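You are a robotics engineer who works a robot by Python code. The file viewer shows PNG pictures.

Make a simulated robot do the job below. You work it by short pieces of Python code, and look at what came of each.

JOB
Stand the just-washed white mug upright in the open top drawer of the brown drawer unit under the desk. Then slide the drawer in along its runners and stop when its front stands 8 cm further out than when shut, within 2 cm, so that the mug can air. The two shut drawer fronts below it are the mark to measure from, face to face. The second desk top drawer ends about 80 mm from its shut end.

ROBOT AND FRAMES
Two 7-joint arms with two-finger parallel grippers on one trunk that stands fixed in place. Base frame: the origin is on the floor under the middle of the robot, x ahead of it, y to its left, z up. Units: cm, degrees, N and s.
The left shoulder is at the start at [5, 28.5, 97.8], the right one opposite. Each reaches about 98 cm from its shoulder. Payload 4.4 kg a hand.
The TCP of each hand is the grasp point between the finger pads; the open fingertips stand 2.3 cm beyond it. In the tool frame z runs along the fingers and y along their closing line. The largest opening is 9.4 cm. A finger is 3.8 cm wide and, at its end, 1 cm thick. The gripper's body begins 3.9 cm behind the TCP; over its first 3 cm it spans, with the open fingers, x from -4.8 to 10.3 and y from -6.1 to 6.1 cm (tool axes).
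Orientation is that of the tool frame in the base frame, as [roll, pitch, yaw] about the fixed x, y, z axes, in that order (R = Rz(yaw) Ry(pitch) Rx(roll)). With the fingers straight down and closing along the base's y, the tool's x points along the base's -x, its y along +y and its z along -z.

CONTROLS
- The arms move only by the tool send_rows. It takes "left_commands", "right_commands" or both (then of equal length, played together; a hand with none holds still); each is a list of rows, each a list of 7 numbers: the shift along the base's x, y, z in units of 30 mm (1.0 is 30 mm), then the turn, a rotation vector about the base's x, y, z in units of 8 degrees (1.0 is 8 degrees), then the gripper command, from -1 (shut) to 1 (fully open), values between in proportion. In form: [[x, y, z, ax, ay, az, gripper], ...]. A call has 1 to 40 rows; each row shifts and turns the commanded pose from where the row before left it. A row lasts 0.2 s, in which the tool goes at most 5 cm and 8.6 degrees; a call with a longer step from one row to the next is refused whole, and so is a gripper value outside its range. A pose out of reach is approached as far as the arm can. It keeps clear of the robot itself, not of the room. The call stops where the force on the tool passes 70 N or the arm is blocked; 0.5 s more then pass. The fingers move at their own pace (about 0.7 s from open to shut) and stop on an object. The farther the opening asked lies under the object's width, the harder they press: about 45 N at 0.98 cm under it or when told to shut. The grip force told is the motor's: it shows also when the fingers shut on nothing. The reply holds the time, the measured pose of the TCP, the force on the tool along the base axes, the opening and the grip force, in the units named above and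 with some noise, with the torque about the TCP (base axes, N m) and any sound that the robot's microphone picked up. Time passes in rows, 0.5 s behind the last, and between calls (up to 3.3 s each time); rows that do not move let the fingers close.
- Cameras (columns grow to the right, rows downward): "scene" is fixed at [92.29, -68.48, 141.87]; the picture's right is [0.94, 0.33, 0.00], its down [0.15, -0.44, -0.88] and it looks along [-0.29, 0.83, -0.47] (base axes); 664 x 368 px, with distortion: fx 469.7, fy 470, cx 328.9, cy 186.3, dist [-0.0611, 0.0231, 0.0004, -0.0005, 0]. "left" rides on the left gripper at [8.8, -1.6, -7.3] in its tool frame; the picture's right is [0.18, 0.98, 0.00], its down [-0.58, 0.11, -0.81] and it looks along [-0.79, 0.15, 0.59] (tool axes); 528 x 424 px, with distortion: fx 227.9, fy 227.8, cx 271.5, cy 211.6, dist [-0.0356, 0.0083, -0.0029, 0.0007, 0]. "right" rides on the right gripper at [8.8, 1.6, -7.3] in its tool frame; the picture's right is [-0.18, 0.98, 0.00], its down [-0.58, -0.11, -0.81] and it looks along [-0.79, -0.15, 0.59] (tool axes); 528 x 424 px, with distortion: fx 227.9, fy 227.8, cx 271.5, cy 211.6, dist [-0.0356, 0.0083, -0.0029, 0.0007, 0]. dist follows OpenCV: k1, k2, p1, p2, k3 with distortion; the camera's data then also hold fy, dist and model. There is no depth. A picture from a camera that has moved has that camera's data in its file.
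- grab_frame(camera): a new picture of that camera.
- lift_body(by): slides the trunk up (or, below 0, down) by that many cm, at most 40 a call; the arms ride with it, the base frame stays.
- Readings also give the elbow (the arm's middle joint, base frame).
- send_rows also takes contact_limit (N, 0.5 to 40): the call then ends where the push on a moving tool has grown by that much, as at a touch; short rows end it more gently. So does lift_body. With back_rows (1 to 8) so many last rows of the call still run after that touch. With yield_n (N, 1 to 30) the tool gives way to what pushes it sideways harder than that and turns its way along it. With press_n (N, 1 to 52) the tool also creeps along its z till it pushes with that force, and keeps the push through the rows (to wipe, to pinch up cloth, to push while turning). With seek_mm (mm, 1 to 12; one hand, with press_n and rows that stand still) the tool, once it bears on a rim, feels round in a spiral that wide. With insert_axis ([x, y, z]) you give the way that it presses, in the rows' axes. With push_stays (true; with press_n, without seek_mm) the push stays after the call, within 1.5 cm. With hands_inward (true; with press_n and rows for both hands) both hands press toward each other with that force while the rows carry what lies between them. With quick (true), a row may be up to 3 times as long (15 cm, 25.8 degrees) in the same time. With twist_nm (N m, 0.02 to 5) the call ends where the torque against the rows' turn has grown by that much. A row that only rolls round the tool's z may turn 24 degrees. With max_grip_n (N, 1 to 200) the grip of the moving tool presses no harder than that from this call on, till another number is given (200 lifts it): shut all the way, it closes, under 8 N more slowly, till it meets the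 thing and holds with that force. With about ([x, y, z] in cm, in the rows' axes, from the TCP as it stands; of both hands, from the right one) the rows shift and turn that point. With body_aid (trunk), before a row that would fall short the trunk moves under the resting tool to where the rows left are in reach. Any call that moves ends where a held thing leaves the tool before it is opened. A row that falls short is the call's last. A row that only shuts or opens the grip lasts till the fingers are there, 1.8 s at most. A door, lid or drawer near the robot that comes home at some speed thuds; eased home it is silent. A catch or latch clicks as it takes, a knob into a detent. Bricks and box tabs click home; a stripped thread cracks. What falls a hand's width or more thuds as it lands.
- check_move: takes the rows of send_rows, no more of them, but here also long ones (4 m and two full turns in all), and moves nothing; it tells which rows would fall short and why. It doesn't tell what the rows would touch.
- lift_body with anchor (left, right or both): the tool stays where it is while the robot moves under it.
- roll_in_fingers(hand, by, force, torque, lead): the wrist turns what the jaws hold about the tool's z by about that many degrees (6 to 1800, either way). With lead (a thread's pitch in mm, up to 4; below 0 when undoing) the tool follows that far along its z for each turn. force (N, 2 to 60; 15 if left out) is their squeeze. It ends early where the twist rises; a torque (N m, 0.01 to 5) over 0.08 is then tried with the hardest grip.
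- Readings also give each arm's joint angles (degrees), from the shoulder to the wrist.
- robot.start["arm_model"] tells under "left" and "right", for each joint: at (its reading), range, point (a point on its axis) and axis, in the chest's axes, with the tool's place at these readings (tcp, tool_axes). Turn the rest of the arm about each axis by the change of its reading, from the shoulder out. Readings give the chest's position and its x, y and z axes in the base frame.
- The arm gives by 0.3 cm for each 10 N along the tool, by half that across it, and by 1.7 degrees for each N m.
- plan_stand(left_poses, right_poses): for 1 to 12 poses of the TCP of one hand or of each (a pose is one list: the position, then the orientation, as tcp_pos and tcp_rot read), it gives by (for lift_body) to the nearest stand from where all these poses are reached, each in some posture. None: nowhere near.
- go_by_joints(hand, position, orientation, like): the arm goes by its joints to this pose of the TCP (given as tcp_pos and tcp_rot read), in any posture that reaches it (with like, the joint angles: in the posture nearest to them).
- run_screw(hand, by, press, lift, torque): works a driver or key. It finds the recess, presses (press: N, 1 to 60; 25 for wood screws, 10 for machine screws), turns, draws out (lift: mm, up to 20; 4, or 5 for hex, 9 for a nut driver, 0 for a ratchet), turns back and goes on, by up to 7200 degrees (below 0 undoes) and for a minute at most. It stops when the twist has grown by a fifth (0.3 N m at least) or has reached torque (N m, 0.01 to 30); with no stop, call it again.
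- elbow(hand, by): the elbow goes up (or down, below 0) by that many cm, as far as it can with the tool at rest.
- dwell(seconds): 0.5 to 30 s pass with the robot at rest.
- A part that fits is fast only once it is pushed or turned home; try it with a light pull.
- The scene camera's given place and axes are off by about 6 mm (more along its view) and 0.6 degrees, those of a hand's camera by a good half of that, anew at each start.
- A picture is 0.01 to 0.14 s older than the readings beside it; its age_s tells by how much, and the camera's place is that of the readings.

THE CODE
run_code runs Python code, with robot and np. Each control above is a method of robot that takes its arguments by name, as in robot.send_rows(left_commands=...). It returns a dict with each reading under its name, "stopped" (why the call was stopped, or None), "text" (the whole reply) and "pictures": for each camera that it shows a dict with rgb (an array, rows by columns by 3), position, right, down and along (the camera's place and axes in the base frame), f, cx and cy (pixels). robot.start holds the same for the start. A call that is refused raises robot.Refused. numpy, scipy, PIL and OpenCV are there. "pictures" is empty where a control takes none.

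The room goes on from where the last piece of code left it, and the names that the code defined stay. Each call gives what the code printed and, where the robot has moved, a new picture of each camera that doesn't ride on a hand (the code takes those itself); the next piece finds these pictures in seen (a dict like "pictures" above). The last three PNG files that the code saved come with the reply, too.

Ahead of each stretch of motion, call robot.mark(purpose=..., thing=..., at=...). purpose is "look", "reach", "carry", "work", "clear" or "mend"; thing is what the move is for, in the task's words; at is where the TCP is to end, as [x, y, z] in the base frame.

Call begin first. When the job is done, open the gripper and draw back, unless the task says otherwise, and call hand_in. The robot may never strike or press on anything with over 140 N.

Request:
begin()

```text
The code runs in /workdir/runs/start0.
time_s: 0.0
left_tcp_pos: [39.92, 47.84, 91.93]
left_tcp_rot: [-180.0, 0.0, 180.0]
left_wrist_force: [0.3, 0.8, 0.0]
left_torque: [-0.01, 0.0, 0.0]
left_gripper_width: 9.39
left_gripper_force: 0.1
left_joint angles: [4.3, 100.7, 6.3, 125.4, 104.9, -92.4, 35.9]
left_elbow: [6.23, 69.73, 105.7]
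right_tcp_pos: [58.92, 1.17, 102.81]
right_tcp_rot: [179.9, 0.1, -179.9]
right_wrist_force: [0.0, -0.7, 0.0]
right_torque: [0.0, 0.0, 0.0]
right_gripper_width: 9.41
right_gripper_force: 0.0
right_joint angles: [99.5, 10.3, -73.0, 80.6, -83.4, 109.8, -107.1]
right_elbow: [46.11, -34.15, 105.3]
trunk travel left (down, up): [-5.7, 50.6]
chest position: [0.14, -0.02, 97.76]
chest axes: [[1.0, -0.0002, 0.0], [0.0002, 1.0, 0.0], [0.0, 0.0, 1.0]]
at 0 s; pictures: scene
```

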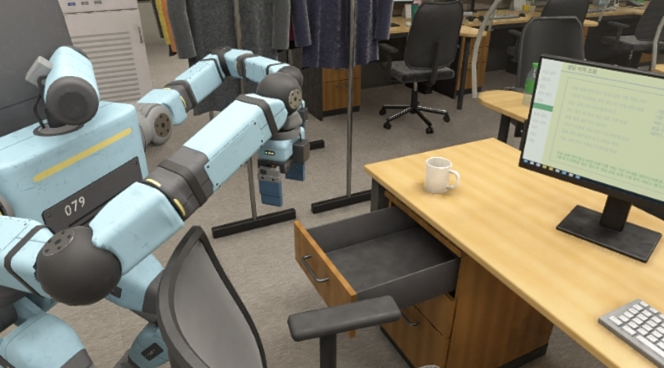

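```python
from PIL import Image
import cv2, json
print(robot.start.keys())
P={}
for c in ['scene','left','right']:
    r=robot.grab_frame(camera=c)
    p=r['pictures'][c]; P[c]=p
    print(c,{k:v for k,v in p.items() if k!='rgb'})
    im=Image.fromarray(p['rgb']); im=im.resize((im.width*2,im.height*2),Image.LANCZOS); im.save(f'{c}0.png')
print(robot.start['arm_model'])
```

```text
dict_keys(['stopped', 'text', 'time_s', 'left_tcp_pos', 'left_tcp_rot', 'left_wrist_force', 'left_torque', 'left_gripper_width', 'left_gripper_force', 'left_joint angles', 'left_elbow', 'right_tcp_pos', 'right_tcp_rot', 'right_wrist_force', 'right_torque', 'right_gripper_width', 'right_gripper_force', 'right_joint angles', 'right_elbow', 'trunk travel left (down, up)', 'chest position', 'chest axes', 'pictures', 'arm_model'])
scene {'position': array([ 92.29, -68.48, 141.87]), 'right': array([0.945 , 0.3269, 0.    ]), 'down': array([ 0.1533, -0.4432, -0.8832]), 'along': array([-0.2888,  0.8347, -0.469 ]), 'f': 469.7, 'cx': 328.9, 'cy': 186.3, 'fy': 470.0, 'dist': array([-0.0611,  0.0231,  0.0004, -0.0005,  0.    ]), 'model': 'radial', 'age_s': 0.096}
left {'position': array([31.13, 46.3 , 99.25]), 'right': array([-1.835e-01,  9.830e-01,  6.000e-04]), 'down': array([0.5823, 0.1082, 0.8057]), 'along': array([ 0.792 ,  0.1482, -0.5923]), 'f': 227.9, 'cx': 271.5, 'cy': 211.6, 'fy': 227.8, 'dist': array([-0.0356,  0.0083, -0.0029,  0.0007,  0.    ]), 'model': 'radial', 'age_s': 0.124}
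right {'position': array([ 50.27,   2.87, 110.07]), 'right': array([1.836e-01, 9.830e-01, 3.000e-04]), 'down': array([ 0.5829, -0.109 ,  0.8053]), 'along': array([ 0.7916, -0.1476, -0.5929]), 'f': 227.9, 'cx': 271.5, 'cy': 211.6, 'fy': 227.8, 'dist': array([-0.0356,  0.0083, -0.0029,  0.0007,  0.    ]), 'model': 'radial', 'age_s': 0.116}
{'left': {'at': [4.32, 100.7, 6.3, 125.41, 104.88, -92.38, 35.9], 'range': [[-66.0, 170.0], [-23.0, 147.0], [-147.0, 147.0], [2.0, 144.0], [-164.0, 164.0], [-115.0, 115.0], [-172.0, 172.0]], 'point': [[5.0, 20.94, 0.0], [5.0, 28.5, 0.0], [4.82, 40.88, 2.33], [6.38, 69.73, 8.14], [17.85, 63.81, 9.19], [39.87, 47.87, 10.31], [39.87, 47.87, 4.81]], 'axis': [[0.0, -1.0, 0.0], [0.9972, 0.0, 0.0753], [0.014, -0.9826, -0.1852], [0.183, 0.1846, -0.9656], [-0.8093, 0.5859, -0.0414], [-0.5864, -0.81, -0.0001], [0.0001, -0.0002, 1.0]], 'slides': [False, False, False, False, False, False, False], 'tcp': [39.87, 47.87, -5.89], 'tool_axes': [[-1.0, 0.0, 0.0001], [0.0, 1.0, 0.0002], [-0.0001, 0.0002, -1.0]]}, 'right': {'at': [99.48, 10.29, -73.0, 80.6, -83.4, 109.8, -107.12], 'range': [[-66.0, 170.0], [-23.0, 147.0], [-147.0, 147.0], [2.0, 144.0], [-164.0, 164.0], [-115.0, 115.0], [-172.0, 172.0]], 'point': [[5.0, -20.94, 0.0], [5.0, -28.5, 0.0], [17.23, -30.75, 2.04], [46.0, -34.12, 7.44], [51.43, -23.27, 11.99], [58.97, 1.19, 21.2], [58.97, 1.19, 15.7]], 'axis': [[0.0, -1.0, 0.0], [0.1646, 0.0, -0.9864], [0.9705, -0.1786, 0.162], [-0.2089, -0.2877, 0.9347], [0.2773, 0.8991, 0.3387], [-0.9556, 0.2947, 0.0], [0.0, 0.0, -1.0]], 'slides': [False, False, False, False, False, False, False], 'tcp': [58.97, 1.19, 5.0], 'tool_axes': [[-1.0, 0.0004, 0.0], [0.0004, 1.0, 0.0], [0.0, 0.0, -1.0]]}}
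at 0 s; pictures: scene0.png, left0.png, right0.png
```

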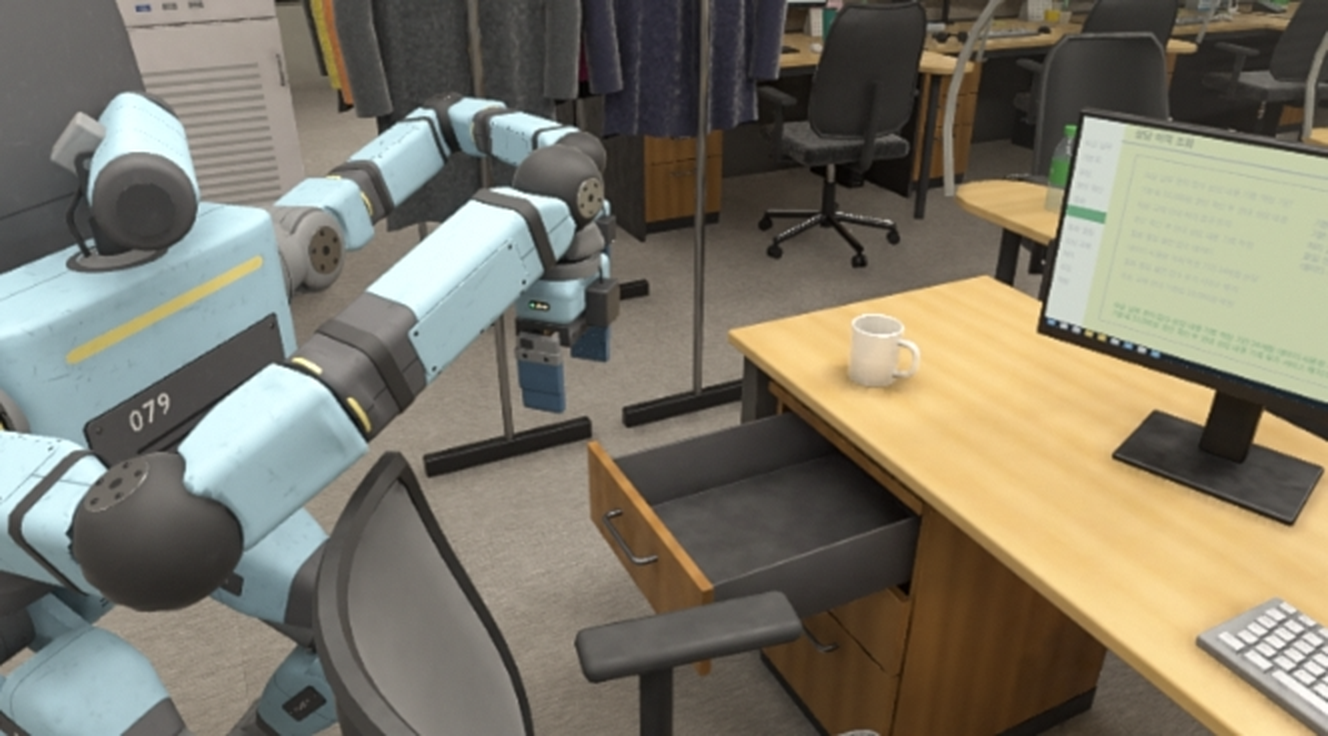

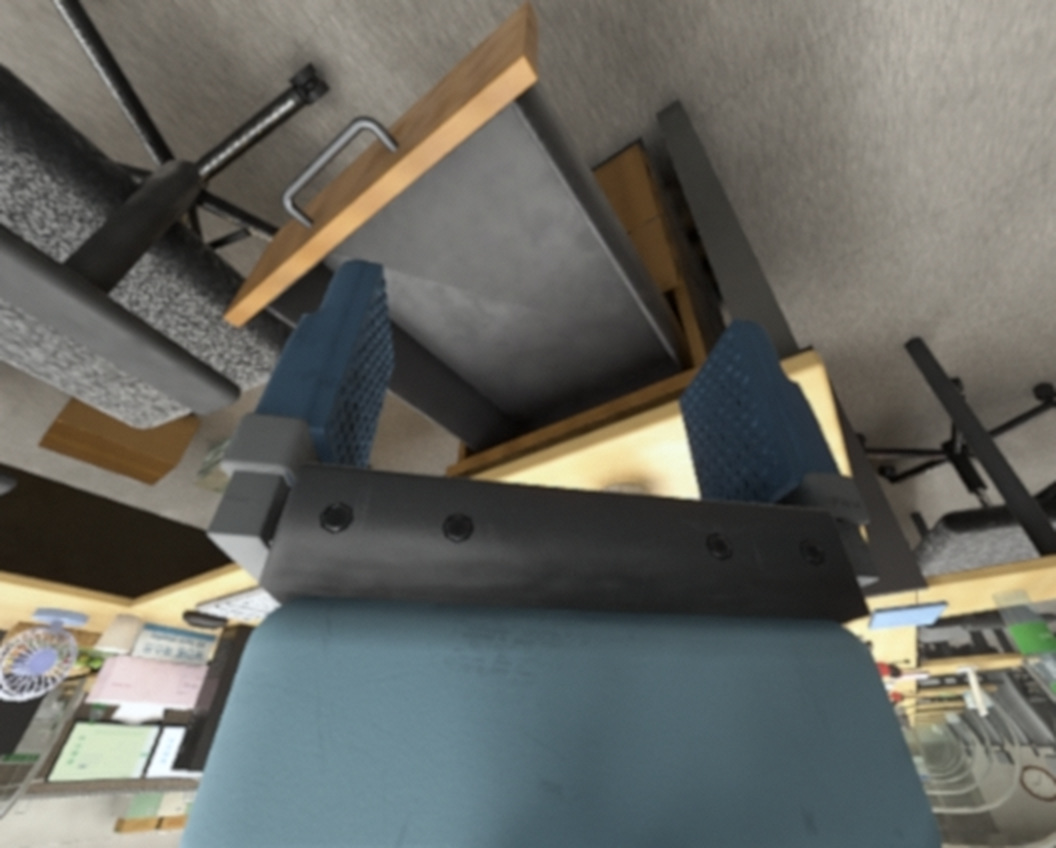

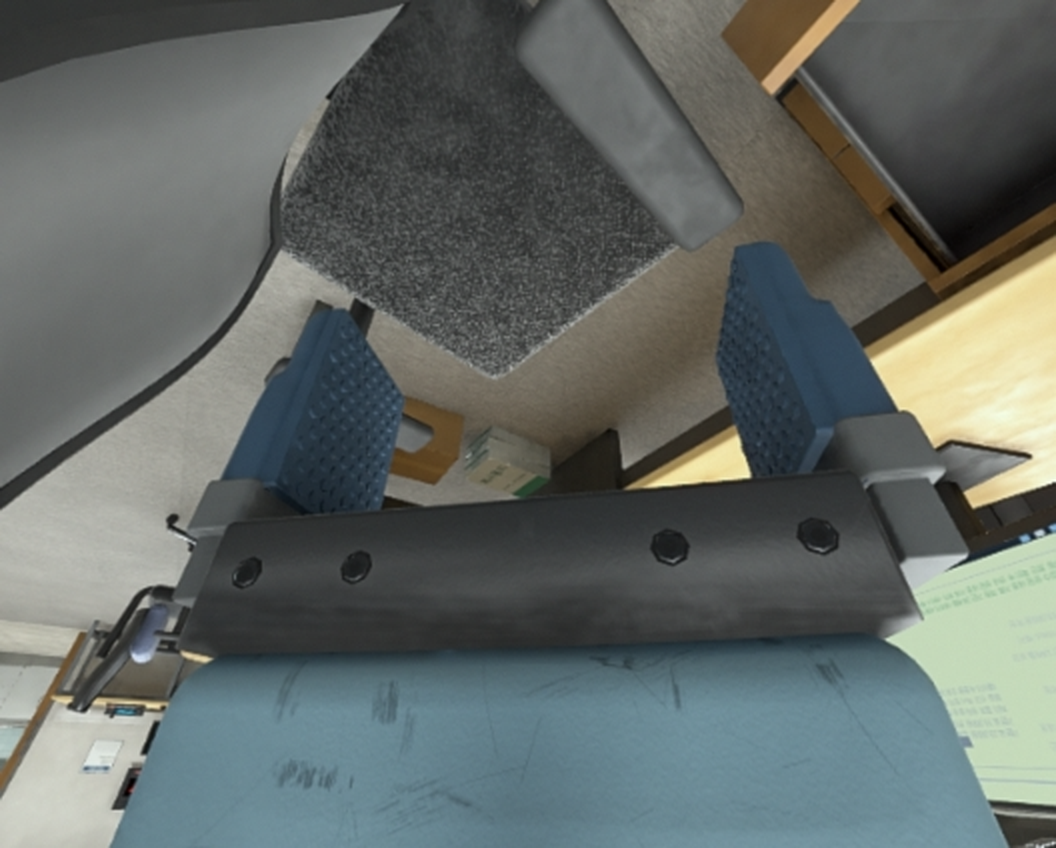

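```python
def Kd(p): return np.array([[p['f'],0,p['cx']],[0,p['fy'],p['cy']],[0,0,1.]]), np.array(p['dist'],float)
def Rc(p): return np.array([p['right'],p['down'],p['along']],float)
def ray(p,uv):
    K,d=Kd(p); n=cv2.undistortPoints(np.array([[uv]],float),K,d)[0,0]
    v=Rc(p).T@np.array([n[0],n[1],1.]); return np.array(p['position'],float), v/np.linalg.norm(v)
def proj(p,X):
    K,d=Kd(p); X=np.atleast_2d(np.array(X,float)); Xc=(X-p['position'])@Rc(p).T
    return cv2.projectPoints(Xc,np.zeros(3),np.zeros(3),K,d)[0][:,0]
def onz(p,uv,z):
    o,v=ray(p,uv); return o+v*(z-o[2])/v[2]
def tri(*obs):
    A=np.zeros((3,3));b=np.zeros(3);rs=[ray(p,uv) for p,uv in obs]
    for o,v in rs:
        M=np.eye(3)-np.outer(v,v);A+=M;b+=M@o
    X=np.linalg.solve(A,b)
    return X.round(2),[round(float(np.linalg.norm(np.cross(X-o,v))),2) for o,v in rs]
from PIL import ImageDraw
def crop(p,box,s,name,pts=None,lines=None,grid=20):
    x0,y0,x1,y1=box
    im=Image.fromarray(p['rgb']).crop(box).resize(((x1-x0)*s,(y1-y0)*s),Image.BICUBIC)
    d=ImageDraw.Draw(im)
    f=lambda u,v:((u+.5-x0)*s,(v+.5-y0)*s)
    if grid:
        for x in range((x0//grid+1)*grid,x1,grid):
            X=f(x,0)[0]; d.line([(X,0),(X,8)],fill='red'); d.text((X+2,8),str(x),fill='red')
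            for y in range((y0//grid+1)*grid,y1,grid):
                Y=f(0,y)[1]; d.line([(X-2,Y),(X+2,Y)],fill='red'); d.line([(X,Y-2),(X,Y+2)],fill='red')
        for y in range((y0//grid+1)*grid,y1,grid):
            Y=f(0,y)[1]; d.line([(0,Y),(8,Y)],fill='red'); d.text((10,Y-5),str(y),fill='red')
    if pts is not None:
        for u,v in pts:
            X,Y=f(u,v); d.ellipse([X-2,Y-2,X+2,Y+2],outline='lime')
    if lines is not None:
        for L in lines:
            d.line([f(u,v) for u,v in L],fill='cyan')
    im.save(name)
crop(P['scene'],(280,190,480,350),6,'a.png')
crop(P['scene'],(405,145,475,205),14,'b.png',grid=10)
crop(P['left'],(100,0,420,260),4,'c.png')
```

```text
at 0 s; pictures: a.png, b.png, c.png
```

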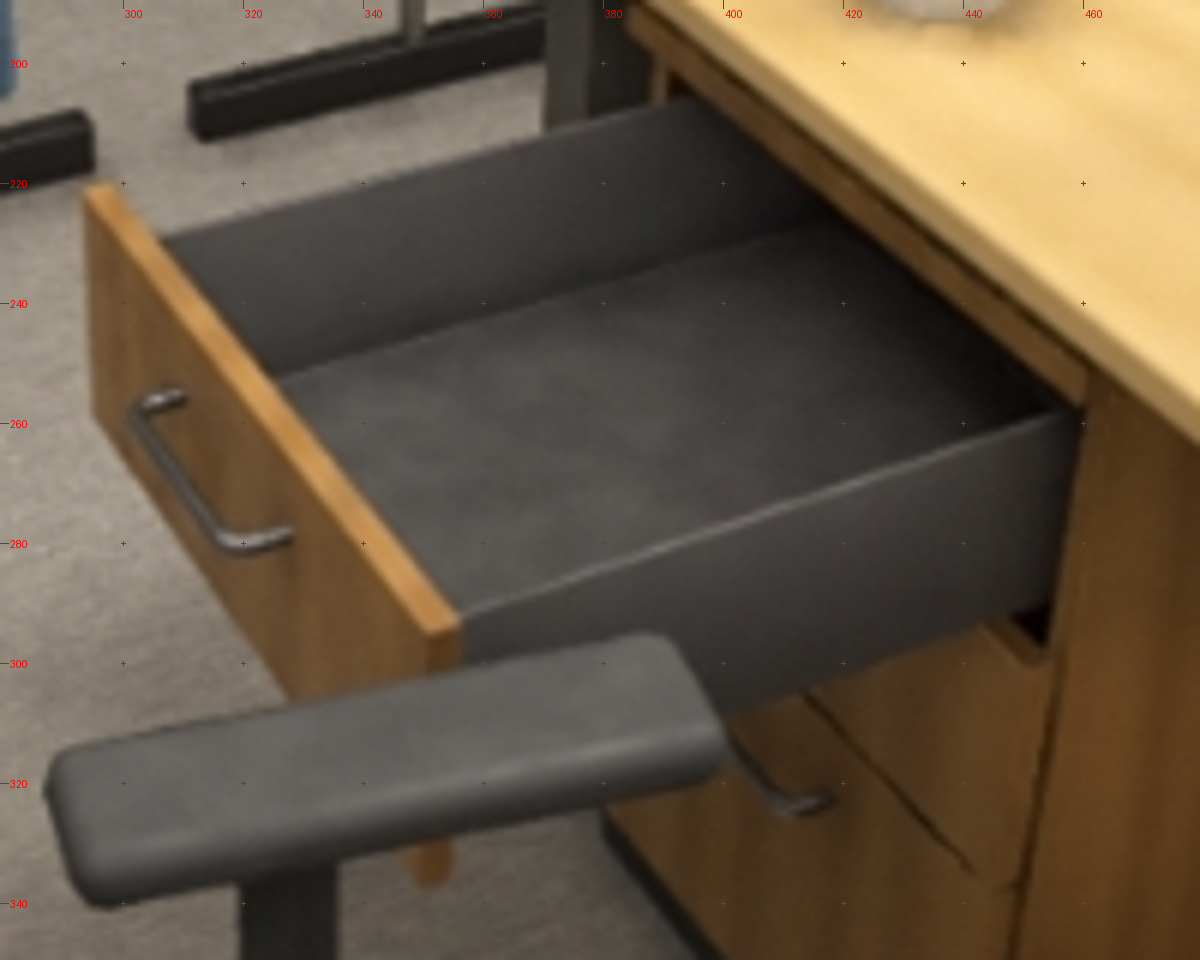

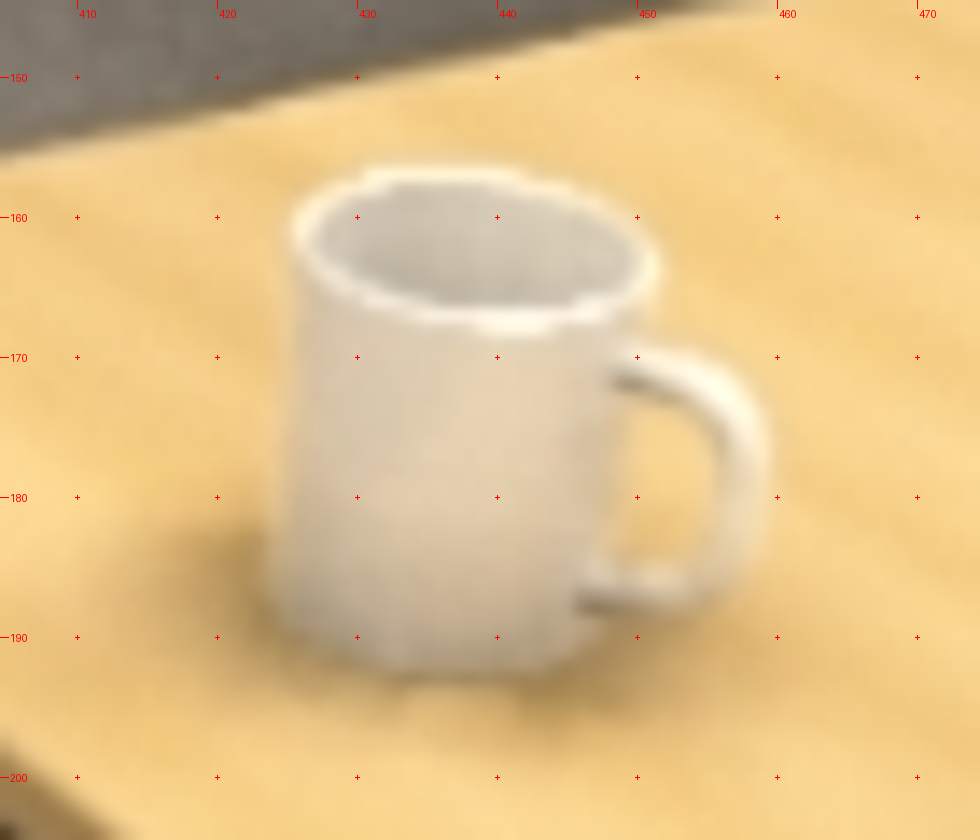

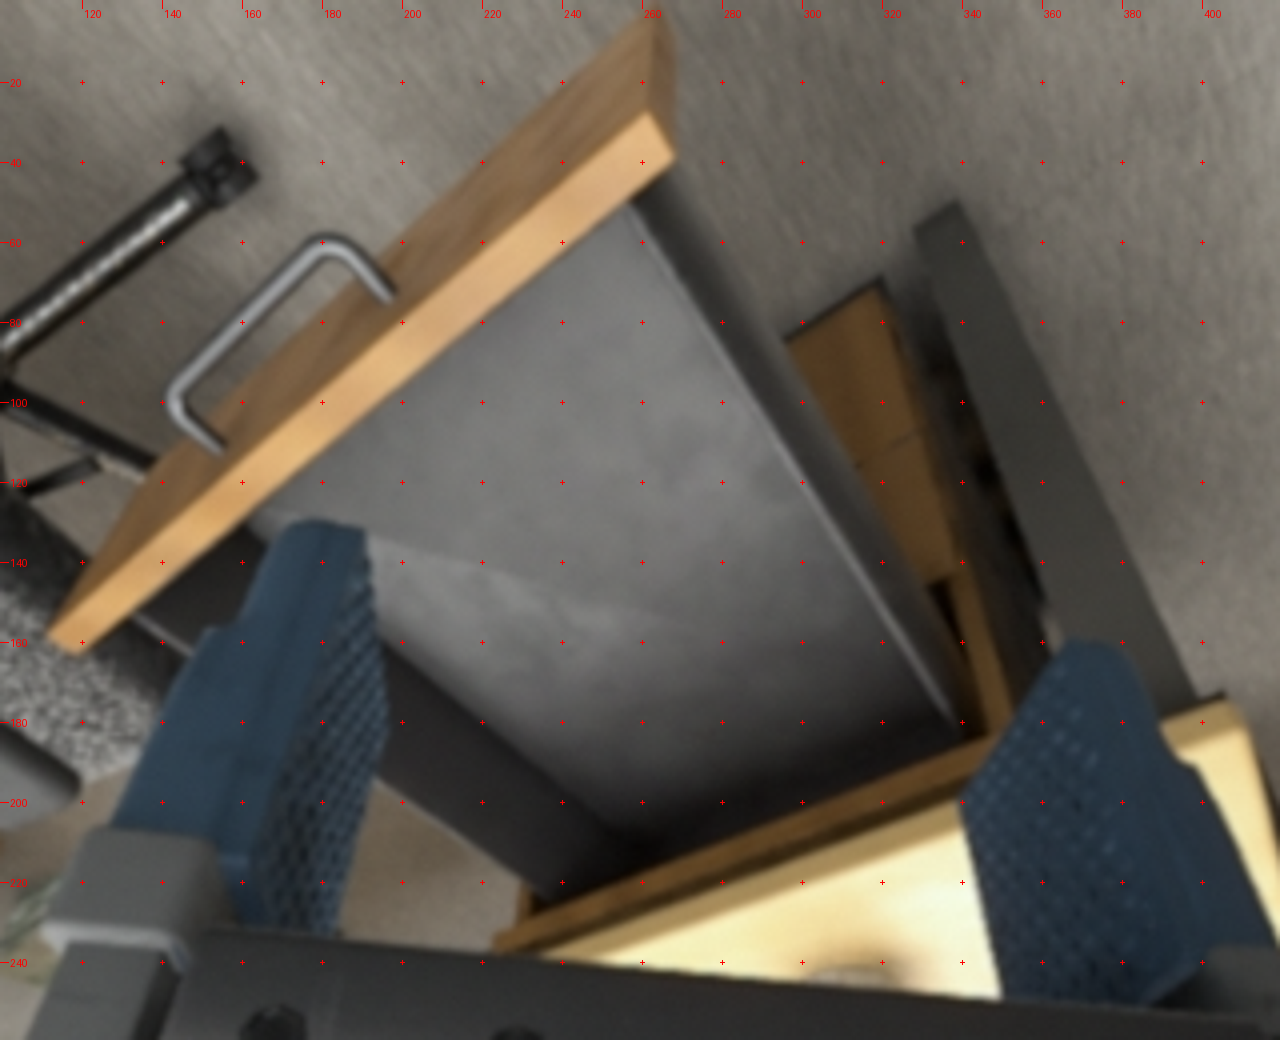

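```python
crop(P['right'],(348,0,528,190),6,'a.png')
crop(P['scene'],(350,125,520,225),7,'b.png',grid=10)
S,L,R=P['scene'],P['left'],P['right']
print('front top left outer',tri((S,(293.3,221)),(L,(261.3,27.5))))
print('front top left inner',tri((S,(298,220)),(L,(268.5,38.7))))
print('front top right outer',tri((S,(350.6,295.3)),(L,(111,158.3)),(R,(381,41))))
print('front top right inner',tri((S,(356.2,293.7)),(L,(119,163.3)),(R,(387,47))))
print('front bottom left outer',tri((S,(294.8,258)),(L,(263.5,0))))
print('front bottom right outer',tri((S,(349.5,337.5)),(R,(361,17))))
print('handle L',tri((S,(310,255.7)),(L,(197.5,74.5))))
print('handle R',tri((S,(327.7,278.5)),(L,(155.3,112))))
print('desk corner',tri((S,(364.5,165.5)),(L,(410.5,181))))
print('2nd front top right',tri((S,(451.5,300)),(R,(438,107))))
```

```text
front top left outer (array([40.56, 46.71, 62.7 ]), [0.02, 0.02])
front top left inner (array([41.66, 47.87, 62.6 ]), [0.01, 0.01])
front top right outer (array([67.64, 19.21, 62.71]), [0.08, 0.11, 0.15])
front top right inner (array([68.8 , 20.4 , 62.67]), [0.11, 0.15, 0.17])
front bottom left outer (array([40.5 , 46.69, 48.27]), [0.02, 0.02])
front bottom right outer (array([67.62, 19.33, 47.84]), [0.11, 0.11])
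handle L (array([49.92, 37.11, 58.21]), [0.12, 0.12])
handle R (array([58.33, 28.68, 58.27]), [0.01, 0.01])
desk corner (array([55.4 , 76.2 , 71.04]), [0.08, 0.08])
2nd front top right (array([92.02, 43.17, 48.19]), [0.27, 0.27])
at 0 s; pictures: a.png, b.png
```

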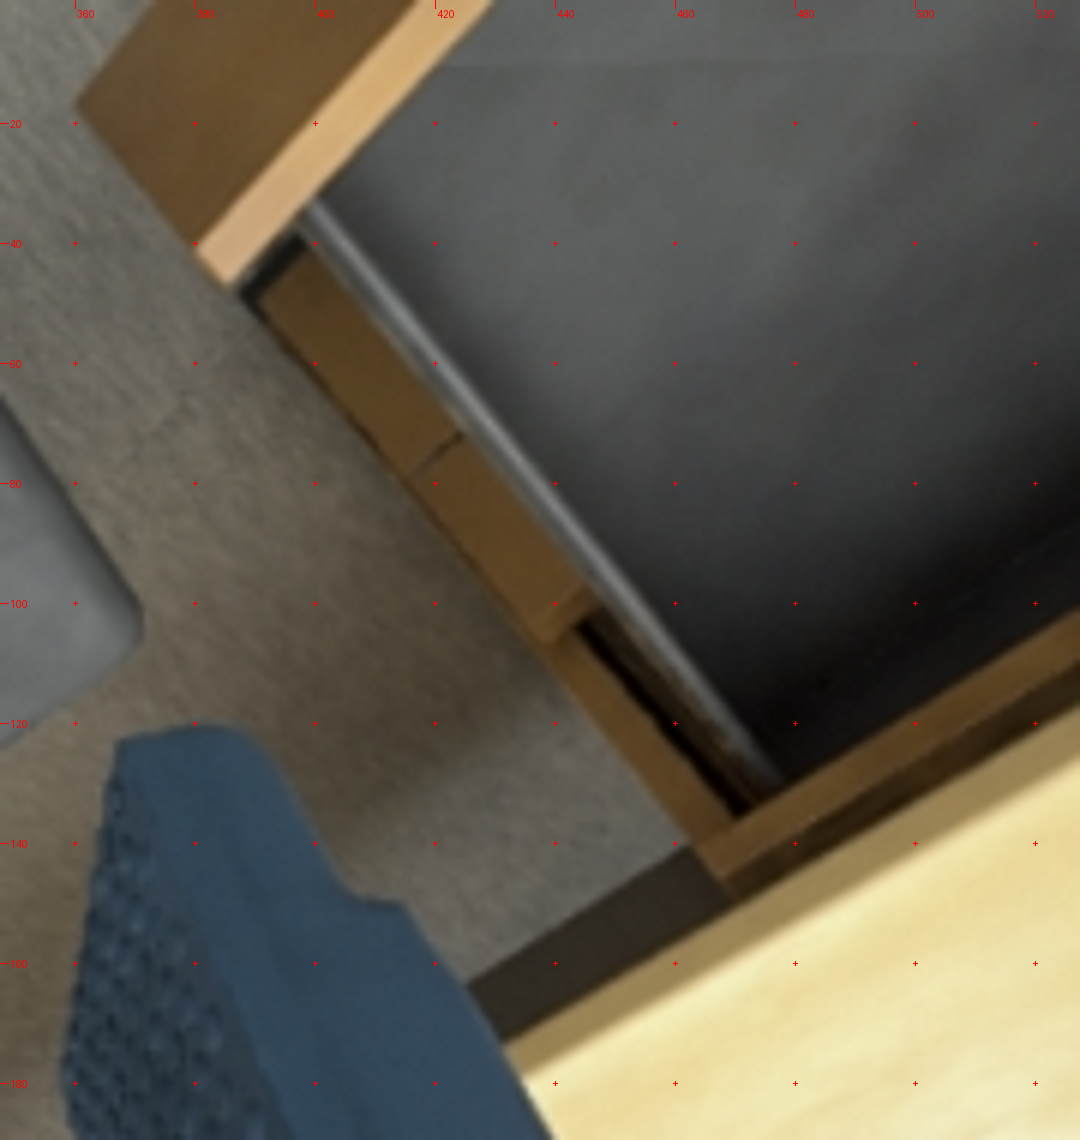

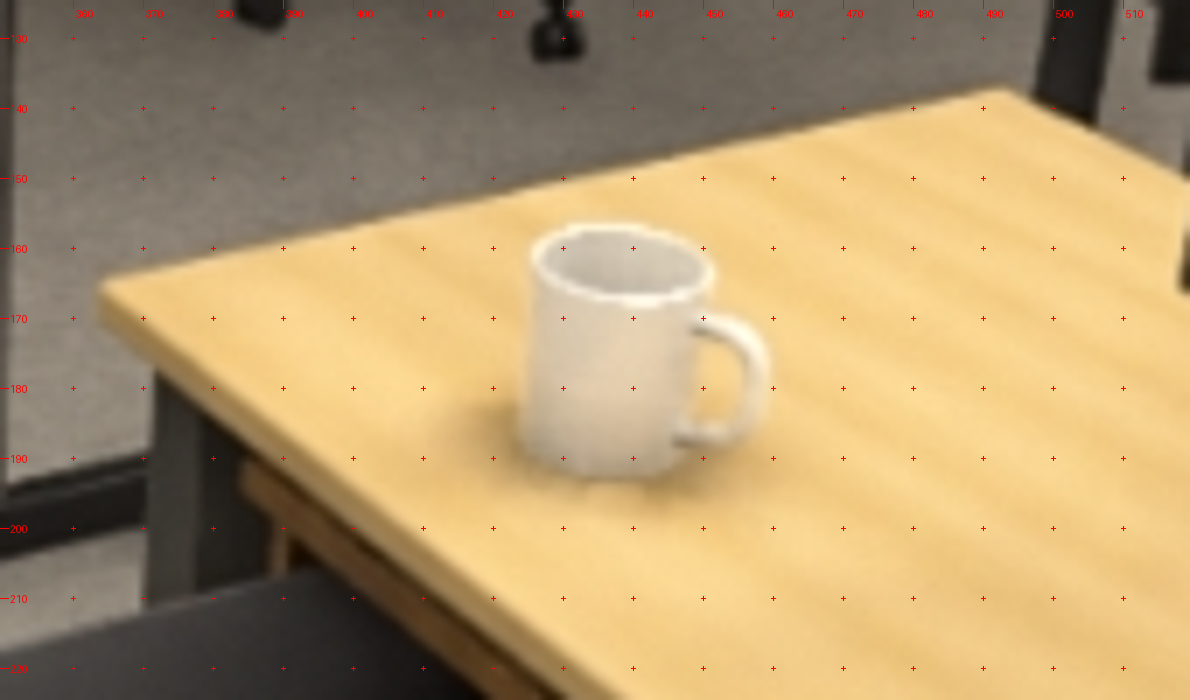

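```python
from scipy.optimize import least_squares
A=np.array([40.56,46.71,0]);B=np.array([67.64,19.21,0])
t=(A-B)/np.linalg.norm(A-B); n=np.array([t[1],-t[0],0]); O=(A+B)/2
print(t,n,O,np.degrees(np.arctan2(n[1],n[0])))
def D(X): X=np.array(X)-O; return np.array([X@n,X@t,X[2]]).round(2)
def W(a,b,z): return O+a*n+b*t+np.array([0,0,z])
# desk edge
for z in [70.5,71,71.5,72,72.5]:
    print(z,'S',D(onz(S,(365,166),z)),D(onz(S,(438,224),z)),D(onz(S,(480,258.5),z)),'L',D(onz(L,(410,181),z)),D(onz(L,(339,206.5),z)),D(onz(L,(250,238),z)),'R',D(onz(R,(435,180),z)),D(onz(R,(527,126),z)))
print('cab top right bottom-edge',D(tri((S,(460,257.5)),(R,(464,141)))[0]))
print('cab top right top',tri((S,(460.5,250)),(R,(467.5,146))),D(tri((S,(460.5,250)),(R,(467.5,146)),(L,(222.5,236.5)))[0]))
print('2nd front TR',D(tri((S,(451.5,300)),(R,(437,105)))[0]))
print('2nd front BR',D(tri((S,(445,338.5)),(R,(416,78.5)))[0]))
def onplane(p,uv,ax,val):
    o,v=ray(p,uv); d=[n,t][ax]; return o+v*(val-(o-O)@d)/(v@d)
for b in [17,17.5,18]:
    print('left wall top',D(onplane(S,(307,229),1,b)),D(onplane(S,(394,205.5),1,b)),'floor',D(onplane(S,(327,252.5),1,b)),D(onplane(S,(410,227),1,b)))
    print('right wall top',D(onplane(S,(357,292),1,-b)),D(onplane(S,(455,258),1,-b)),'L floor',D(onplane(L,(196,159),1,-b)),D(onplane(L,(245,200),1,-b)),'Ltop',D(onplane(L,(195,195),1,-b)))
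for z in [59,60,61]: print(z,D(onz(R,(400,34),z)),D(onz(R,(470,122),z)),D(onz(L,(256,51),z)),D(onz(L,(336,178),z)))
for z in [71,71.5,72]:
    pts=[(425.2,161),(451.7,163.5),(436,156.3),(441,168.4),(430,157.3),(447,158.5),(430,166),(448,167.3)]
    bot=[(437,193.3),(430,192),(444,192),(425,189.3),(447.3,189)]
    def res(q):
        return [np.linalg.norm(onz(S,u,q[3])[:2]-q[:2])-q[2] for u in pts]+[np.linalg.norm(onz(S,u,z)[:2]-q[:2])-q[2]*.97 for u in bot]
    f=least_squares(res,[82,62,4,81]); print(z,f.x.round(2),f.fun.round(2),D([*f.x[:2],z]))
```

```text
[-0.70164473  0.71252696  0.        ] [0.71252696 0.70164473 0.        ] [54.1  32.96  0.  ] 44.55911043560162
70.5 S [31.91 30.57 70.5 ] [ 31.91 -11.46  70.5 ] [ 31.61 -29.27  70.5 ] L [31.8  29.89 70.5 ] [31.8  16.36 70.5 ] [31.76 -7.06 70.5 ] R [ 32.9  -28.67  70.5 ] [ 32.31 -10.57  70.5 ]
71 S [31.38 29.66 71.  ] [ 31.38 -12.08  71.  ] [ 31.08 -29.76  71.  ] L [31.13 29.81 71.  ] [31.12 16.52 71.  ] [31.08 -6.49 71.  ] R [ 32.19 -28.54  71.  ] [ 31.6  -10.67  71.  ]
71.5 S [30.85 28.75 71.5 ] [ 30.84 -12.69  71.5 ] [ 30.55 -30.25  71.5 ] L [30.45 29.74 71.5 ] [30.45 16.68 71.5 ] [30.41 -5.92 71.5 ] R [ 31.47 -28.42  71.5 ] [ 30.89 -10.77  71.5 ]
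72 S [30.32 27.84 72.  ] [ 30.31 -13.3   72.  ] [ 30.02 -30.74  72.  ] L [29.78 29.66 72.  ] [29.77 16.84 72.  ] [29.73 -5.35 72.  ] R [ 30.75 -28.29  72.  ] [ 30.18 -10.88  72.  ]
72.5 S [29.79 26.94 72.5 ] [ 29.78 -13.92  72.5 ] [ 29.49 -31.23  72.5 ] L [29.1  29.59 72.5 ] [29.1 17.  72.5] [29.06 -4.78 72.5 ] R [ 30.04 -28.17  72.5 ] [ 29.47 -10.98  72.5 ]
cab top right bottom-edge [ 34.36 -19.59  63.58]
cab top right top (array([92.06, 42.8 , 66.03]), [0.12, 0.12]) [ 34.04 -19.48  65.6 ]
2nd front TR [ 34.13 -19.19  47.77]
2nd front BR [ 34.18 -18.99  31.73]
left wall top [ 3.64 17.   60.02] [36.11 17.   60.48] floor [10.63 17.   48.7 ] [43.77 17.   49.57]
right wall top [  3.21 -17.    60.75] [ 34.98 -17.    61.36] L floor [ 17.18 -17.    48.12] [ 39.52 -17.    48.29] Ltop [ 19.82 -17.    59.91]
left wall top [ 3.84 17.5  59.67] [36.45 17.5  60.13] floor [10.87 17.5  48.3 ] [44.14 17.5  49.17]
right wall top [  2.92 -17.5   61.24] [ 34.5  -17.5   61.85] L floor [ 17.46 -17.5   47.52] [ 40.07 -17.5   47.69] Ltop [ 20.14 -17.5   59.45]
left wall top [ 4.05 18.   59.32] [36.8  18.   59.78] floor [11.1 18.  47.9] [44.52 18.   48.77]
right wall top [  2.64 -18.    61.73] [ 34.02 -18.    62.34] L floor [ 17.75 -18.    46.92] [ 40.62 -18.    47.09] Ltop [ 20.45 -18.    58.99]
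59 [  3.67 -16.49  59.  ] [ 35.12 -16.35  59.  ] [ 2.66 16.25 59.  ] [35.7  16.22 59.  ]
60 [  3.13 -16.54  60.  ] [ 33.97 -16.4   60.  ] [ 2.42 16.48 60.  ] [34.64 16.46 60.  ]
61 [  2.59 -16.58  61.  ] [ 32.81 -16.44  61.  ] [ 2.18 16.72 61.  ] [33.58 16.69 61.  ]
71 [82.02 62.45  4.13 82.53] [ 0.11 -0.54  0.19  0.12  0.05 -0.18  0.13 -0.22 -2.12 -1.18  0.11  0.99
  2.55] [40.59  1.42 71.  ]
71.5 [81.27 67.48  4.2  80.23] [-0.16 -0.11  0.23  0.25 -0.08  0.13 -0.02  0.08  0.15  0.04 -0.13 -0.12
 -0.28] [43.58  5.53 71.5 ]
72 [81.35 66.51  4.17 80.66] [-0.16 -0.11  0.23  0.25 -0.08  0.13 -0.02  0.08  0.15  0.04 -0.13 -0.12
 -0.27] [42.96  4.79 72.  ]
at 0 s; pictures: none, as the robot has not moved
```

```python
from scipy.spatial.transform import Rotation as Rot, Slerp
from scipy.interpolate import CubicSpline, PchipInterpolator
R0=np.diag([-1.,1,-1])
def ori(az,tilt): return Rot.from_euler('z',az,degrees=True)*Rot.from_euler('y',-tilt,degrees=True)*Rot.from_matrix(R0)
def rpy(r): return r.as_euler('xyz',degrees=True).round(2).tolist()
last=robot.start
def cur(r=None):
    r=r or last
    return np.array(r['left_tcp_pos'],float),Rot.from_euler('xyz',r['left_tcp_rot'],degrees=True)
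def rounded(pts,rad):
    pts=[np.array(p,float) for p in pts]; out=[pts[0]]
    for i in range(1,len(pts)-1):
        a,b,c=pts[i-1],pts[i],pts[i+1]; r=rad[i-1] if np.ndim(rad) else rad
        la,lc=np.linalg.norm(a-b),np.linalg.norm(c-b)
        p=b+(a-b)/la*min(r,la*(.9 if i==1 else .5)); q=b+(c-b)/lc*min(r,lc*(.9 if i==len(pts)-2 else .5))
        for s in np.linspace(0,1,20): out.append((1-s)**2*p+2*s*(1-s)*b+s*s*q)
    out.append(pts[-1]); return np.array(out)
def prof(N,ra=3,rd=4):
    v=np.array([min(1,(i+.7)/ra,(N-i-.3)/rd) for i in range(N)]); return np.r_[0,np.cumsum(v)/v.sum()]
def plan(pts,r0,r1,N,grip,rad=5,ra=3,rd=4,rs=(0,1)):
    C=rounded(pts,rad); s=np.r_[0,np.cumsum(np.linalg.norm(np.diff(C,axis=0),axis=1))]; u=prof(N,ra,rd)
    X=np.stack([np.interp(u*s[-1],s,C[:,k]) for k in range(3)],1)
    Rs=Slerp([0,1],Rot.concatenate([r0,r1]))(np.clip((u-rs[0])/(rs[1]-rs[0]),0,1))
    g=grip if np.ndim(grip) else [grip]*N
    rows=[[*((X[i+1]-X[i])/3),*((Rs[i+1]*Rs[i].inv()).as_rotvec(degrees=True)/8),g[i]] for i in range(N)]
    return [[float(x) for x in r] for r in rows],X,Rs
M=np.array([81.2,68.4])
# handle direction overlay
for ang in [-10,-20,-30,-40]:
    d=np.array([np.cos(np.radians(ang)),np.sin(np.radians(ang))])
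    print(ang,proj(S,[[*(M+4.15*d),78],[*(M+4.15*d),72.5],[*(M+7.5*d),75.3]]).round(1).tolist())
p0,r0=cur()
for az,tilt in [(5,25),(5,30),(5,35),(0,35)]:
    r1=ori(az,tilt); z=r1.as_matrix()[:,2]; G=np.array([*M,78.3])
    rows,X,Rs=plan([p0,G-10*z,G],p0*0+0 if False else r0,r1,20,1,rs=(0,.8))
    print(az,tilt,robot.check_move(left_commands=rows)['text'])
# chair armrest and back
print('armrest',tri((S,(397,311)),(R,(348,123))),tri((S,(389,296)),(R,(371,104))))
```

```text
-10 [[450.6, 170.2], [448.5, 185.8], [460.0, 180.3]]
-20 [[449.7, 171.1], [447.6, 186.7], [458.6, 181.9]]
-30 [[448.5, 171.8], [446.4, 187.5], [456.4, 183.3]]
-40 [[446.9, 172.4], [444.9, 188.1], [453.5, 184.5]]
5 25 left hand would fall short: row 17, 18, 19, 20 (row 17: joint 1, 5 at its end (1 is at the shoulder); short by 0.9 cm and 0.0 degrees; another posture of the arm reaches the last pose; with body_aid the robot looks for a place from which the rows are in reach)
5 30 left hand would fall short: row 18, 19, 20 (row 18: joint 1, 5 at its end (1 is at the shoulder); short by 1.6 cm and 0.0 degrees; another posture of the arm reaches the last pose; with body_aid the robot looks for a place from which the rows are in reach)
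5 35 left hand would fall short: row 18, 19, 20 (row 18: joint 1, 5 at its end (1 is at the shoulder); short by 0.6 cm and 0.0 degrees; another posture of the arm reaches the last pose; with body_aid the robot looks for a place from which the rows are in reach)
0 35 left hand would fall short: row 18, 19, 20 (row 18: joint 1, 5 at its end (1 is at the shoulder); short by 1.2 cm and 0.0 degrees; another posture of the arm reaches the last pose; with body_aid the robot looks for a place from which the rows are in reach)
armrest (array([80.5 , 13.79, 66.12]), [0.09, 0.09]) (array([77.42, 18.31, 65.78]), [0.16, 0.16])
at 0 s; pictures: scene
```

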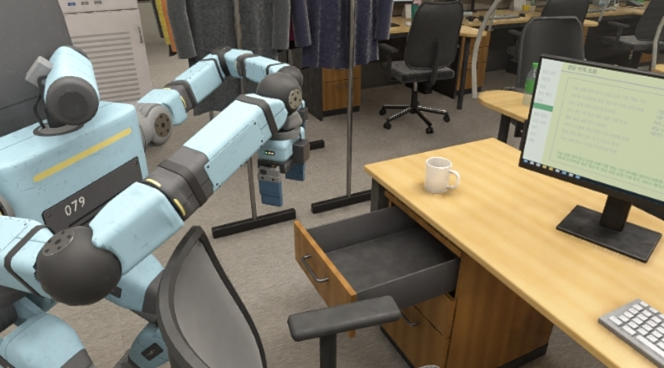

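```python
am=robot.start['arm_model']['left']; lo,hi=np.array(am['range']).T
def fk(q,ch=(0.14,-0.02,97.76)):
    Rm=np.eye(3);T=np.zeros(3);pts=[]
    for i in range(7):
        p=np.array(am['point'][i]);a=np.array(am['axis'][i]);a=a/np.linalg.norm(a)
        pts.append(Rm@p+T+ch)
        Ri=Rot.from_rotvec(a*np.radians(q[i]-am['at'][i])).as_matrix()
        T=T+Rm@(p-Ri@p);Rm=Rm@Ri
    return Rm@np.array(am['tcp'])+T+ch, Rot.from_matrix(Rm@np.array(am['tool_axes']).T), np.array(pts)
def ik(p,r,q0,ez=None,w=.01):
    def res(q):
        x,rr,pts=fk(q)
        return np.r_[x-p,(rr*r.inv()).as_rotvec(degrees=True)*.5,w*(q-q0),0 if ez is None else .3*(pts[3,2]-ez)]
    f=least_squares(res,np.clip(q0,lo+.1,hi-.1),bounds=(lo,hi)); return f.x,np.linalg.norm(f.fun[:6]),fk(f.x)[2][3]
q0=np.array(am['at'])
G=np.array([*M,78.3])
for ez in [None,105,100,95,90,85]:
    q,e,el=ik(G,ori(10,32),q0,ez); print(ez,q.round(0),round(e,2),el.round(1))
for az,tilt in [(10,30),(15,35),(10,40),(15,45),(25,35)]:
  for via in [0,1]:
    r1=ori(az,tilt); z=r1.as_matrix()[:,2]
    rows,X,Rs=plan([p0,G-10*z,G] if via==0 else [p0,G+np.array([-12,-2,3]),G],r0,r1,24,1,rs=(0,.8) if via==0 else (0,.4))
    print(az,tilt,via,robot.check_move(left_commands=rows)['text'])
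print(robot.plan_stand(left_poses=[[*G,*rpy(ori(10,32))],[*W(20,-3,56),*rpy(ori(10,32))],[*W(-8,0,58),*rpy(ori(44,60))],[*W(22,0,58),*rpy(ori(44,60))]])['text'])
```

```text
None [-66. 144.   8.  51. 164. -30. -15.] 2.08 [ 36.9  53.2 109.7]
105 [-66. 143.   8.  51. 164. -30. -15.] 2.09 [ 36.9  53.3 109.7]
100 [-66. 143.   9.  51. 163. -30. -15.] 2.12 [ 36.7  53.6 109.6]
95 [-66. 141.  12.  51. 158. -30. -12.] 2.25 [ 36.2  54.4 109.4]
90 [-66. 140.  14.  52. 153. -30. -10.] 2.39 [ 35.7  55.  109.2]
85 [-66. 139.  17.  52. 150. -30.  -8.] 2.55 [ 35.2  55.6 109.1]
10 30 0 left hand would fall short: row 22, 23 (row 22: joint 1, 5 at its end (1 is at the shoulder); short by 1.5 cm and 0.0 degrees; another posture of the arm reaches the last pose; with body_aid the robot looks for a place from which the rows are in reach)
10 30 1 left hand would fall short: row 22, 23, 24 (row 22: joint 1, 5 at its end (1 is at the shoulder); short by 1.0 cm and 0.0 degrees; another posture of the arm reaches the last pose; with body_aid the robot looks for a place from which the rows are in reach)
15 35 0 left hand would fall short: row 23 (row 23: joint 1, 2, 5 at its end (1 is at the shoulder); short by 1.1 cm and 0.0 degrees; another posture of the arm reaches the last pose; with body_aid the robot looks for a place from which the rows are in reach)
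15 35 1 left hand would fall short: row 23, 24 (row 23: joint 1, 2, 5 at its end (1 is at the shoulder); short by 1.1 cm and 0.0 degrees; another posture of the arm reaches the last pose; with body_aid the robot looks for a place from which the rows are in reach)
10 40 0 left hand would fall short: row 23, 24 (row 23: joint 1, 5 at its end (1 is at the shoulder); short by 0.9 cm and 0.0 degrees; another posture of the arm reaches the last pose; with body_aid the robot looks for a place from which the rows are in reach)
10 40 1 left hand would fall short: row 23, 24 (row 23: joint 1, 5 at its end (1 is at the shoulder); short by 0.8 cm and 0.0 degrees; another posture of the arm reaches the last pose; with body_aid the robot looks for a place from which the rows are in reach)
15 45 0 left hand would fall short: row 23 (row 23: joint 1 at its end (1 is at the shoulder); short by 0.5 cm and 0.0 degrees; another posture of the arm reaches the last pose; with body_aid the robot looks for a place from which the rows are in reach)
15 45 1 every row is in reach
25 35 0 left hand would fall short: row 23, 24 (row 23: joint 1, 2 at its end (1 is at the shoulder); short by 1.1 cm and 0.0 degrees; another posture of the arm reaches the last pose; with body_aid the robot looks for a place from which the rows are in reach)
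25 35 1 left hand would fall short: row 23, 24 (row 23: joint 1, 2 at its end (1 is at the shoulder); short by 0.9 cm and 0.0 degrees; another posture of the arm reaches the last pose; with body_aid the robot looks for a place from which the rows are in reach)
by: None
at 0 s; pictures: scene
```

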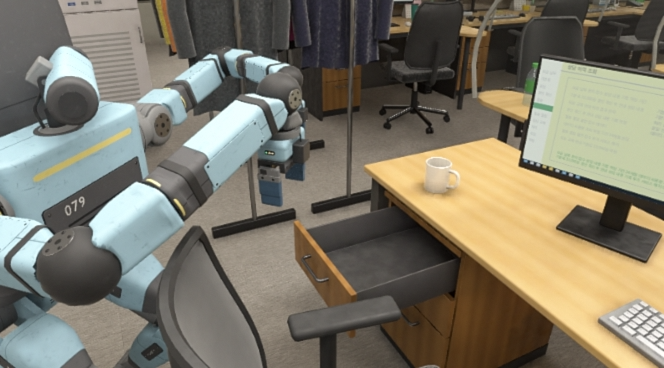

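```python
rG=ori(8,32); zG=rG.as_matrix()[:,2]
keys={'pre':(G-10*zG,rG),'grasp':(G,rG),'over':(W(20,-3,80),rG),'place':(W(20,-3,56),rG),'place2':(W(20,0,56),rG),'push0':(W(-8,0,58),ori(44,60)),'push1':(W(22,0,58),ori(44,60)),'push0b':(W(-8,0,58),ori(44,45)),'push1b':(W(22,0,58),ori(44,45))}
for k,(p,r) in keys.items():
    print(k,p.round(1),robot.plan_stand(left_poses=[[*map(float,p),*rpy(r)]])['text'])
    for qs in [[80,40,-60,40,90,-50,0],[80,40,60,40,90,-50,0],[60,30,0,40,0,-50,0],[90,40,90,40,60,-50,0]]:
        q,e,el=ik(p,r,np.array(qs,float)); print('   ',q.round(0),round(e,2),el.round(1))
```

```text
pre [76.  67.7 86.8] by: 0.0
    [ 81.  59. -69.  60.  75. -67.   7.] 0.01 [27.9 63.7 94.8]
    [ 58.  40.  -7.  60.  35. -88.  -7.] 0.02 [33.5 55.5 82.4]
    [ 58.  33.   7.  60.  22. -91. -14.] 0.01 [36.  51.4 80.8]
    [ 59.  27.  16.  60.  11. -93. -20.] 0.02 [38.1 48.1 80.5]
grasp [81.2 68.4 78.3] by: None
    [ 78.  49. -71.  42.  78. -58.  -1.] 0.01 [33.5 59.  92.2]
    [ 62.  34.  -6.  42.  29. -75. -14.] 0.02 [36.8 51.8 83. ]
    [ 62.  30.   6.  42.  18. -77. -19.] 0.01 [38.2 49.4 82.3]
    [ 63.  24.  22.  42.   3. -78. -25.] 0.02 [40.1 46.  82.4]
over [70.5 44.9 80. ] by: 0.0
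    [ 71.  59. -70.  94.  59. -70.  44.] 0.03 [27.3 63.6 91. ]
    [ 40.  34. -13.  94.  31. -95.  19.] 0.03 [29.2 51.6 72.1]
    [  38.   21.    1.   94.   16. -101.    6.] 0.02 [31.1 43.3 68.2]
    [  39.   17.    5.   94.   12. -102.    3.] 0.03 [31.7 40.8 67.6]
place [70.5 44.9 56. ] by: 0.0
    [ 50.  51. -69.  81.  45. -51.  47.] 0.04 [27.1 60.  80.6]
    [ 23.  22.  -5.  81.  17. -71.   9.] 0.03 [22.5 43.7 62.6]
    [ 23.  18.  -0.  81.  14. -72.   5.] 0.02 [22.8 41.2 61.8]
    [ 27.  -0.  22.  81.  -2. -74. -14.] 0.03 [25.7 29.2 61.1]
place2 [68.4 47.  56. ] by: 0.0
    [ 49.  55. -69.  83.  45. -50.  47.] 0.04 [25.  61.7 81.3]
    [ 20.  23.  -3.  83.  19. -72.   8.] 0.03 [20.5 45.1 62.3]
    [ 20.  20.   2.  83.  16. -73.   4.] 0.02 [20.8 42.6 61.4]
    [ 24.   2.  23.  83.   1. -76. -15.] 0.03 [24.1 30.5 60.3]
push0 [48.4 27.3 58. ] by: 0.0
    [  35.   41.  -77.  116.  -12. -109.  108.] 0.04 [24.4 54.8 71.2]
    [ -5.   9. -23. 116. -48. -82.  65.] 0.05 [ 3.4 34.6 56.2]
    [ -8.   1. -17. 116. -53. -75.  59.] 0.03 [ 1.1 28.4 55.9]
    [-11. -17.  -5. 116. -59. -59.  47.] 0.06 [-0.9 16.  58. ]
push1 [69.8 48.4 58. ] by: 0.0
    [ 44.  47. -65.  83.  -1. -72.  96.] 0.05 [26.3 58.1 76.8]
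    [ 35. -23.  50.  83. -45. -32.   6.] 0.07 [28.6 13.5 66.2]
    [ 19.   5.   9.  83. -36. -55.  43.] 0.02 [20.8 32.2 58.9]
    [ 35. -23.  50.  83. -45. -32.   6.] 0.07 [28.6 13.5 66.2]
push0b [48.4 27.3 58. ] by: 0.0
    [  35.   43.  -72.  118.    4. -104.  108.] 0.04 [24.1 56.  72.2]
    [ -2.   8. -20. 118. -33. -91.  58.] 0.05 [ 5.3 33.9 56.1]
    [ -6.  -5. -10. 118. -41. -82.  46.] 0.03 [ 2.8 24.2 56. ]
    [ -7. -23.   1. 118. -47. -69.  33.] 0.06 [ 2.2 12.1 59.1]
push1b [69.8 48.4 58. ] by: 0.0
    [ 48.  49. -65.  83.  18. -71.  88.] 0.04 [27.2 58.8 78.7]
    [ 23.   9.   6.  83. -20. -70.  38.] 0.04 [22.9 35.6 60.3]
    [ 23.   7.   9.  83. -22. -69.  35.] 0.02 [23.2 33.8 60.1]
    [ 41. -23.  55.  83. -45. -48.  -0.] 0.04 [31.9 13.6 68.9]
at 0 s; pictures: scene
```

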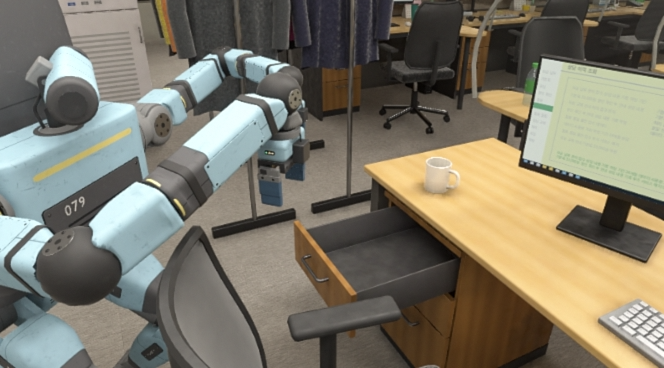

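```python
for az,tilt in [(8,35),(12,35),(12,38),(12,42),(15,45)]:
    print(az,tilt,robot.plan_stand(left_poses=[[*map(float,G),*rpy(ori(az,tilt))]])['text'],ik(G,ori(az,tilt),np.array([78,49,-71,42,78,-58,0.]))[0].round())
print('rack feet',onz(S,(255,222),3).round(),onz(S,(349,199),3).round())
rG=ori(10,35); zG=rG.as_matrix()[:,2]; PRE=G-10*zG
for qs in [[81,59,-69,60,75,-67,7],[70,59,-50,60,75,-67,7],[90,59,-85,60,85,-60,7]]:
    q1,e,el=ik(PRE,rG,np.array(qs,float)); print(q1.round(),el.round())
    for s in np.linspace(0,1,9):
        x,r,pts=fk(q0+(q1-q0)*s); print('  ',x.round(1),r.as_matrix()[:,2].round(2),pts[3].round())
```

```text
8 35 by: 0.0 [ 77.  51. -71.  44.  78. -55.   0.]
12 35 by: 0.0 [ 77.  51. -72.  45.  75. -55.   6.]
12 38 by: 0.0 [ 76.  52. -71.  48.  74. -52.   8.]
12 42 by: 0.0 [ 75.  53. -71.  50.  72. -48.  10.]
15 45 by: 0.0 [ 74.  54. -71.  53.  67. -45.  17.]
rack feet [-18. 126.   3.] [ 23. 167.   3.]
[ 79.  61. -69.  64.  73. -64.  12.] [27. 64. 94.]
   [40.  47.8 91.9] [-0.  0. -1.] [  7.  70. 106.]
   [44.1 52.5 91.2] [ 0.11 -0.08 -0.99] [  6.  70. 102.]
   [48.1 56.7 89.9] [ 0.22 -0.13 -0.97] [ 7. 70. 99.]
   [52.2 60.3 88. ] [ 0.3  -0.15 -0.94] [ 9. 70. 96.]
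   [56.6 62.9 86. ] [ 0.37 -0.15 -0.92] [11. 70. 93.]
   [61.3 64.7 84.4] [ 0.43 -0.12 -0.89] [15. 69. 92.]
   [66.1 65.8 83.6] [ 0.48 -0.07 -0.88] [19. 68. 91.]
   [71.  66.6 84.2] [ 0.52  0.   -0.85] [23. 66. 92.]
   [75.6 67.4 86.5] [ 0.56  0.1  -0.82] [27. 64. 94.]
[ 71.  59. -54.  64.  66. -68.  10.] [27. 64. 91.]
   [40.  47.8 91.9] [-0.  0. -1.] [  7.  70. 106.]
   [44.3 52.6 91.7] [ 0.13 -0.06 -0.99] [  6.  70. 102.]
   [48.3 57.1 90.8] [ 0.24 -0.1  -0.97] [ 7. 70. 98.]
   [52.4 60.9 89.4] [ 0.33 -0.12 -0.94] [ 9. 70. 95.]
   [56.7 63.9 87.6] [ 0.4  -0.11 -0.91] [12. 70. 92.]
   [61.2 65.9 86.1] [ 0.45 -0.08 -0.89] [15. 69. 91.]
   [66.  67.  85.1] [ 0.5  -0.04 -0.87] [19. 67. 90.]
   [70.8 67.4 85.1] [ 0.53  0.02 -0.85] [23. 66. 90.]
   [75.6 67.4 86.5] [ 0.56  0.1  -0.82] [27. 64. 91.]
[ 90.  62. -86.  64.  81. -59.  13.] [26. 65. 98.]
   [40.  47.8 91.9] [-0.  0. -1.] [  7.  70. 106.]
   [43.9 52.3 90.7] [ 0.1  -0.1  -0.99] [  6.  70. 102.]
   [47.9 56.3 88.8] [ 0.2  -0.16 -0.97] [ 7. 70. 99.]
   [52.1 59.4 86.4] [ 0.28 -0.2  -0.94] [ 9. 70. 96.]
   [56.7 61.6 84.1] [ 0.35 -0.2  -0.92] [12. 70. 94.]
   [61.5 63.1 82.4] [ 0.4  -0.17 -0.9 ] [15. 69. 93.]
   [66.4 64.3 81.9] [ 0.45 -0.11 -0.88] [19. 68. 93.]
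   [71.2 65.5 83.1] [ 0.51 -0.02 -0.86] [23. 66. 95.]
   [75.6 67.4 86.5] [ 0.56  0.1  -0.82] [26. 65. 98.]
at 0 s; pictures: scene
```

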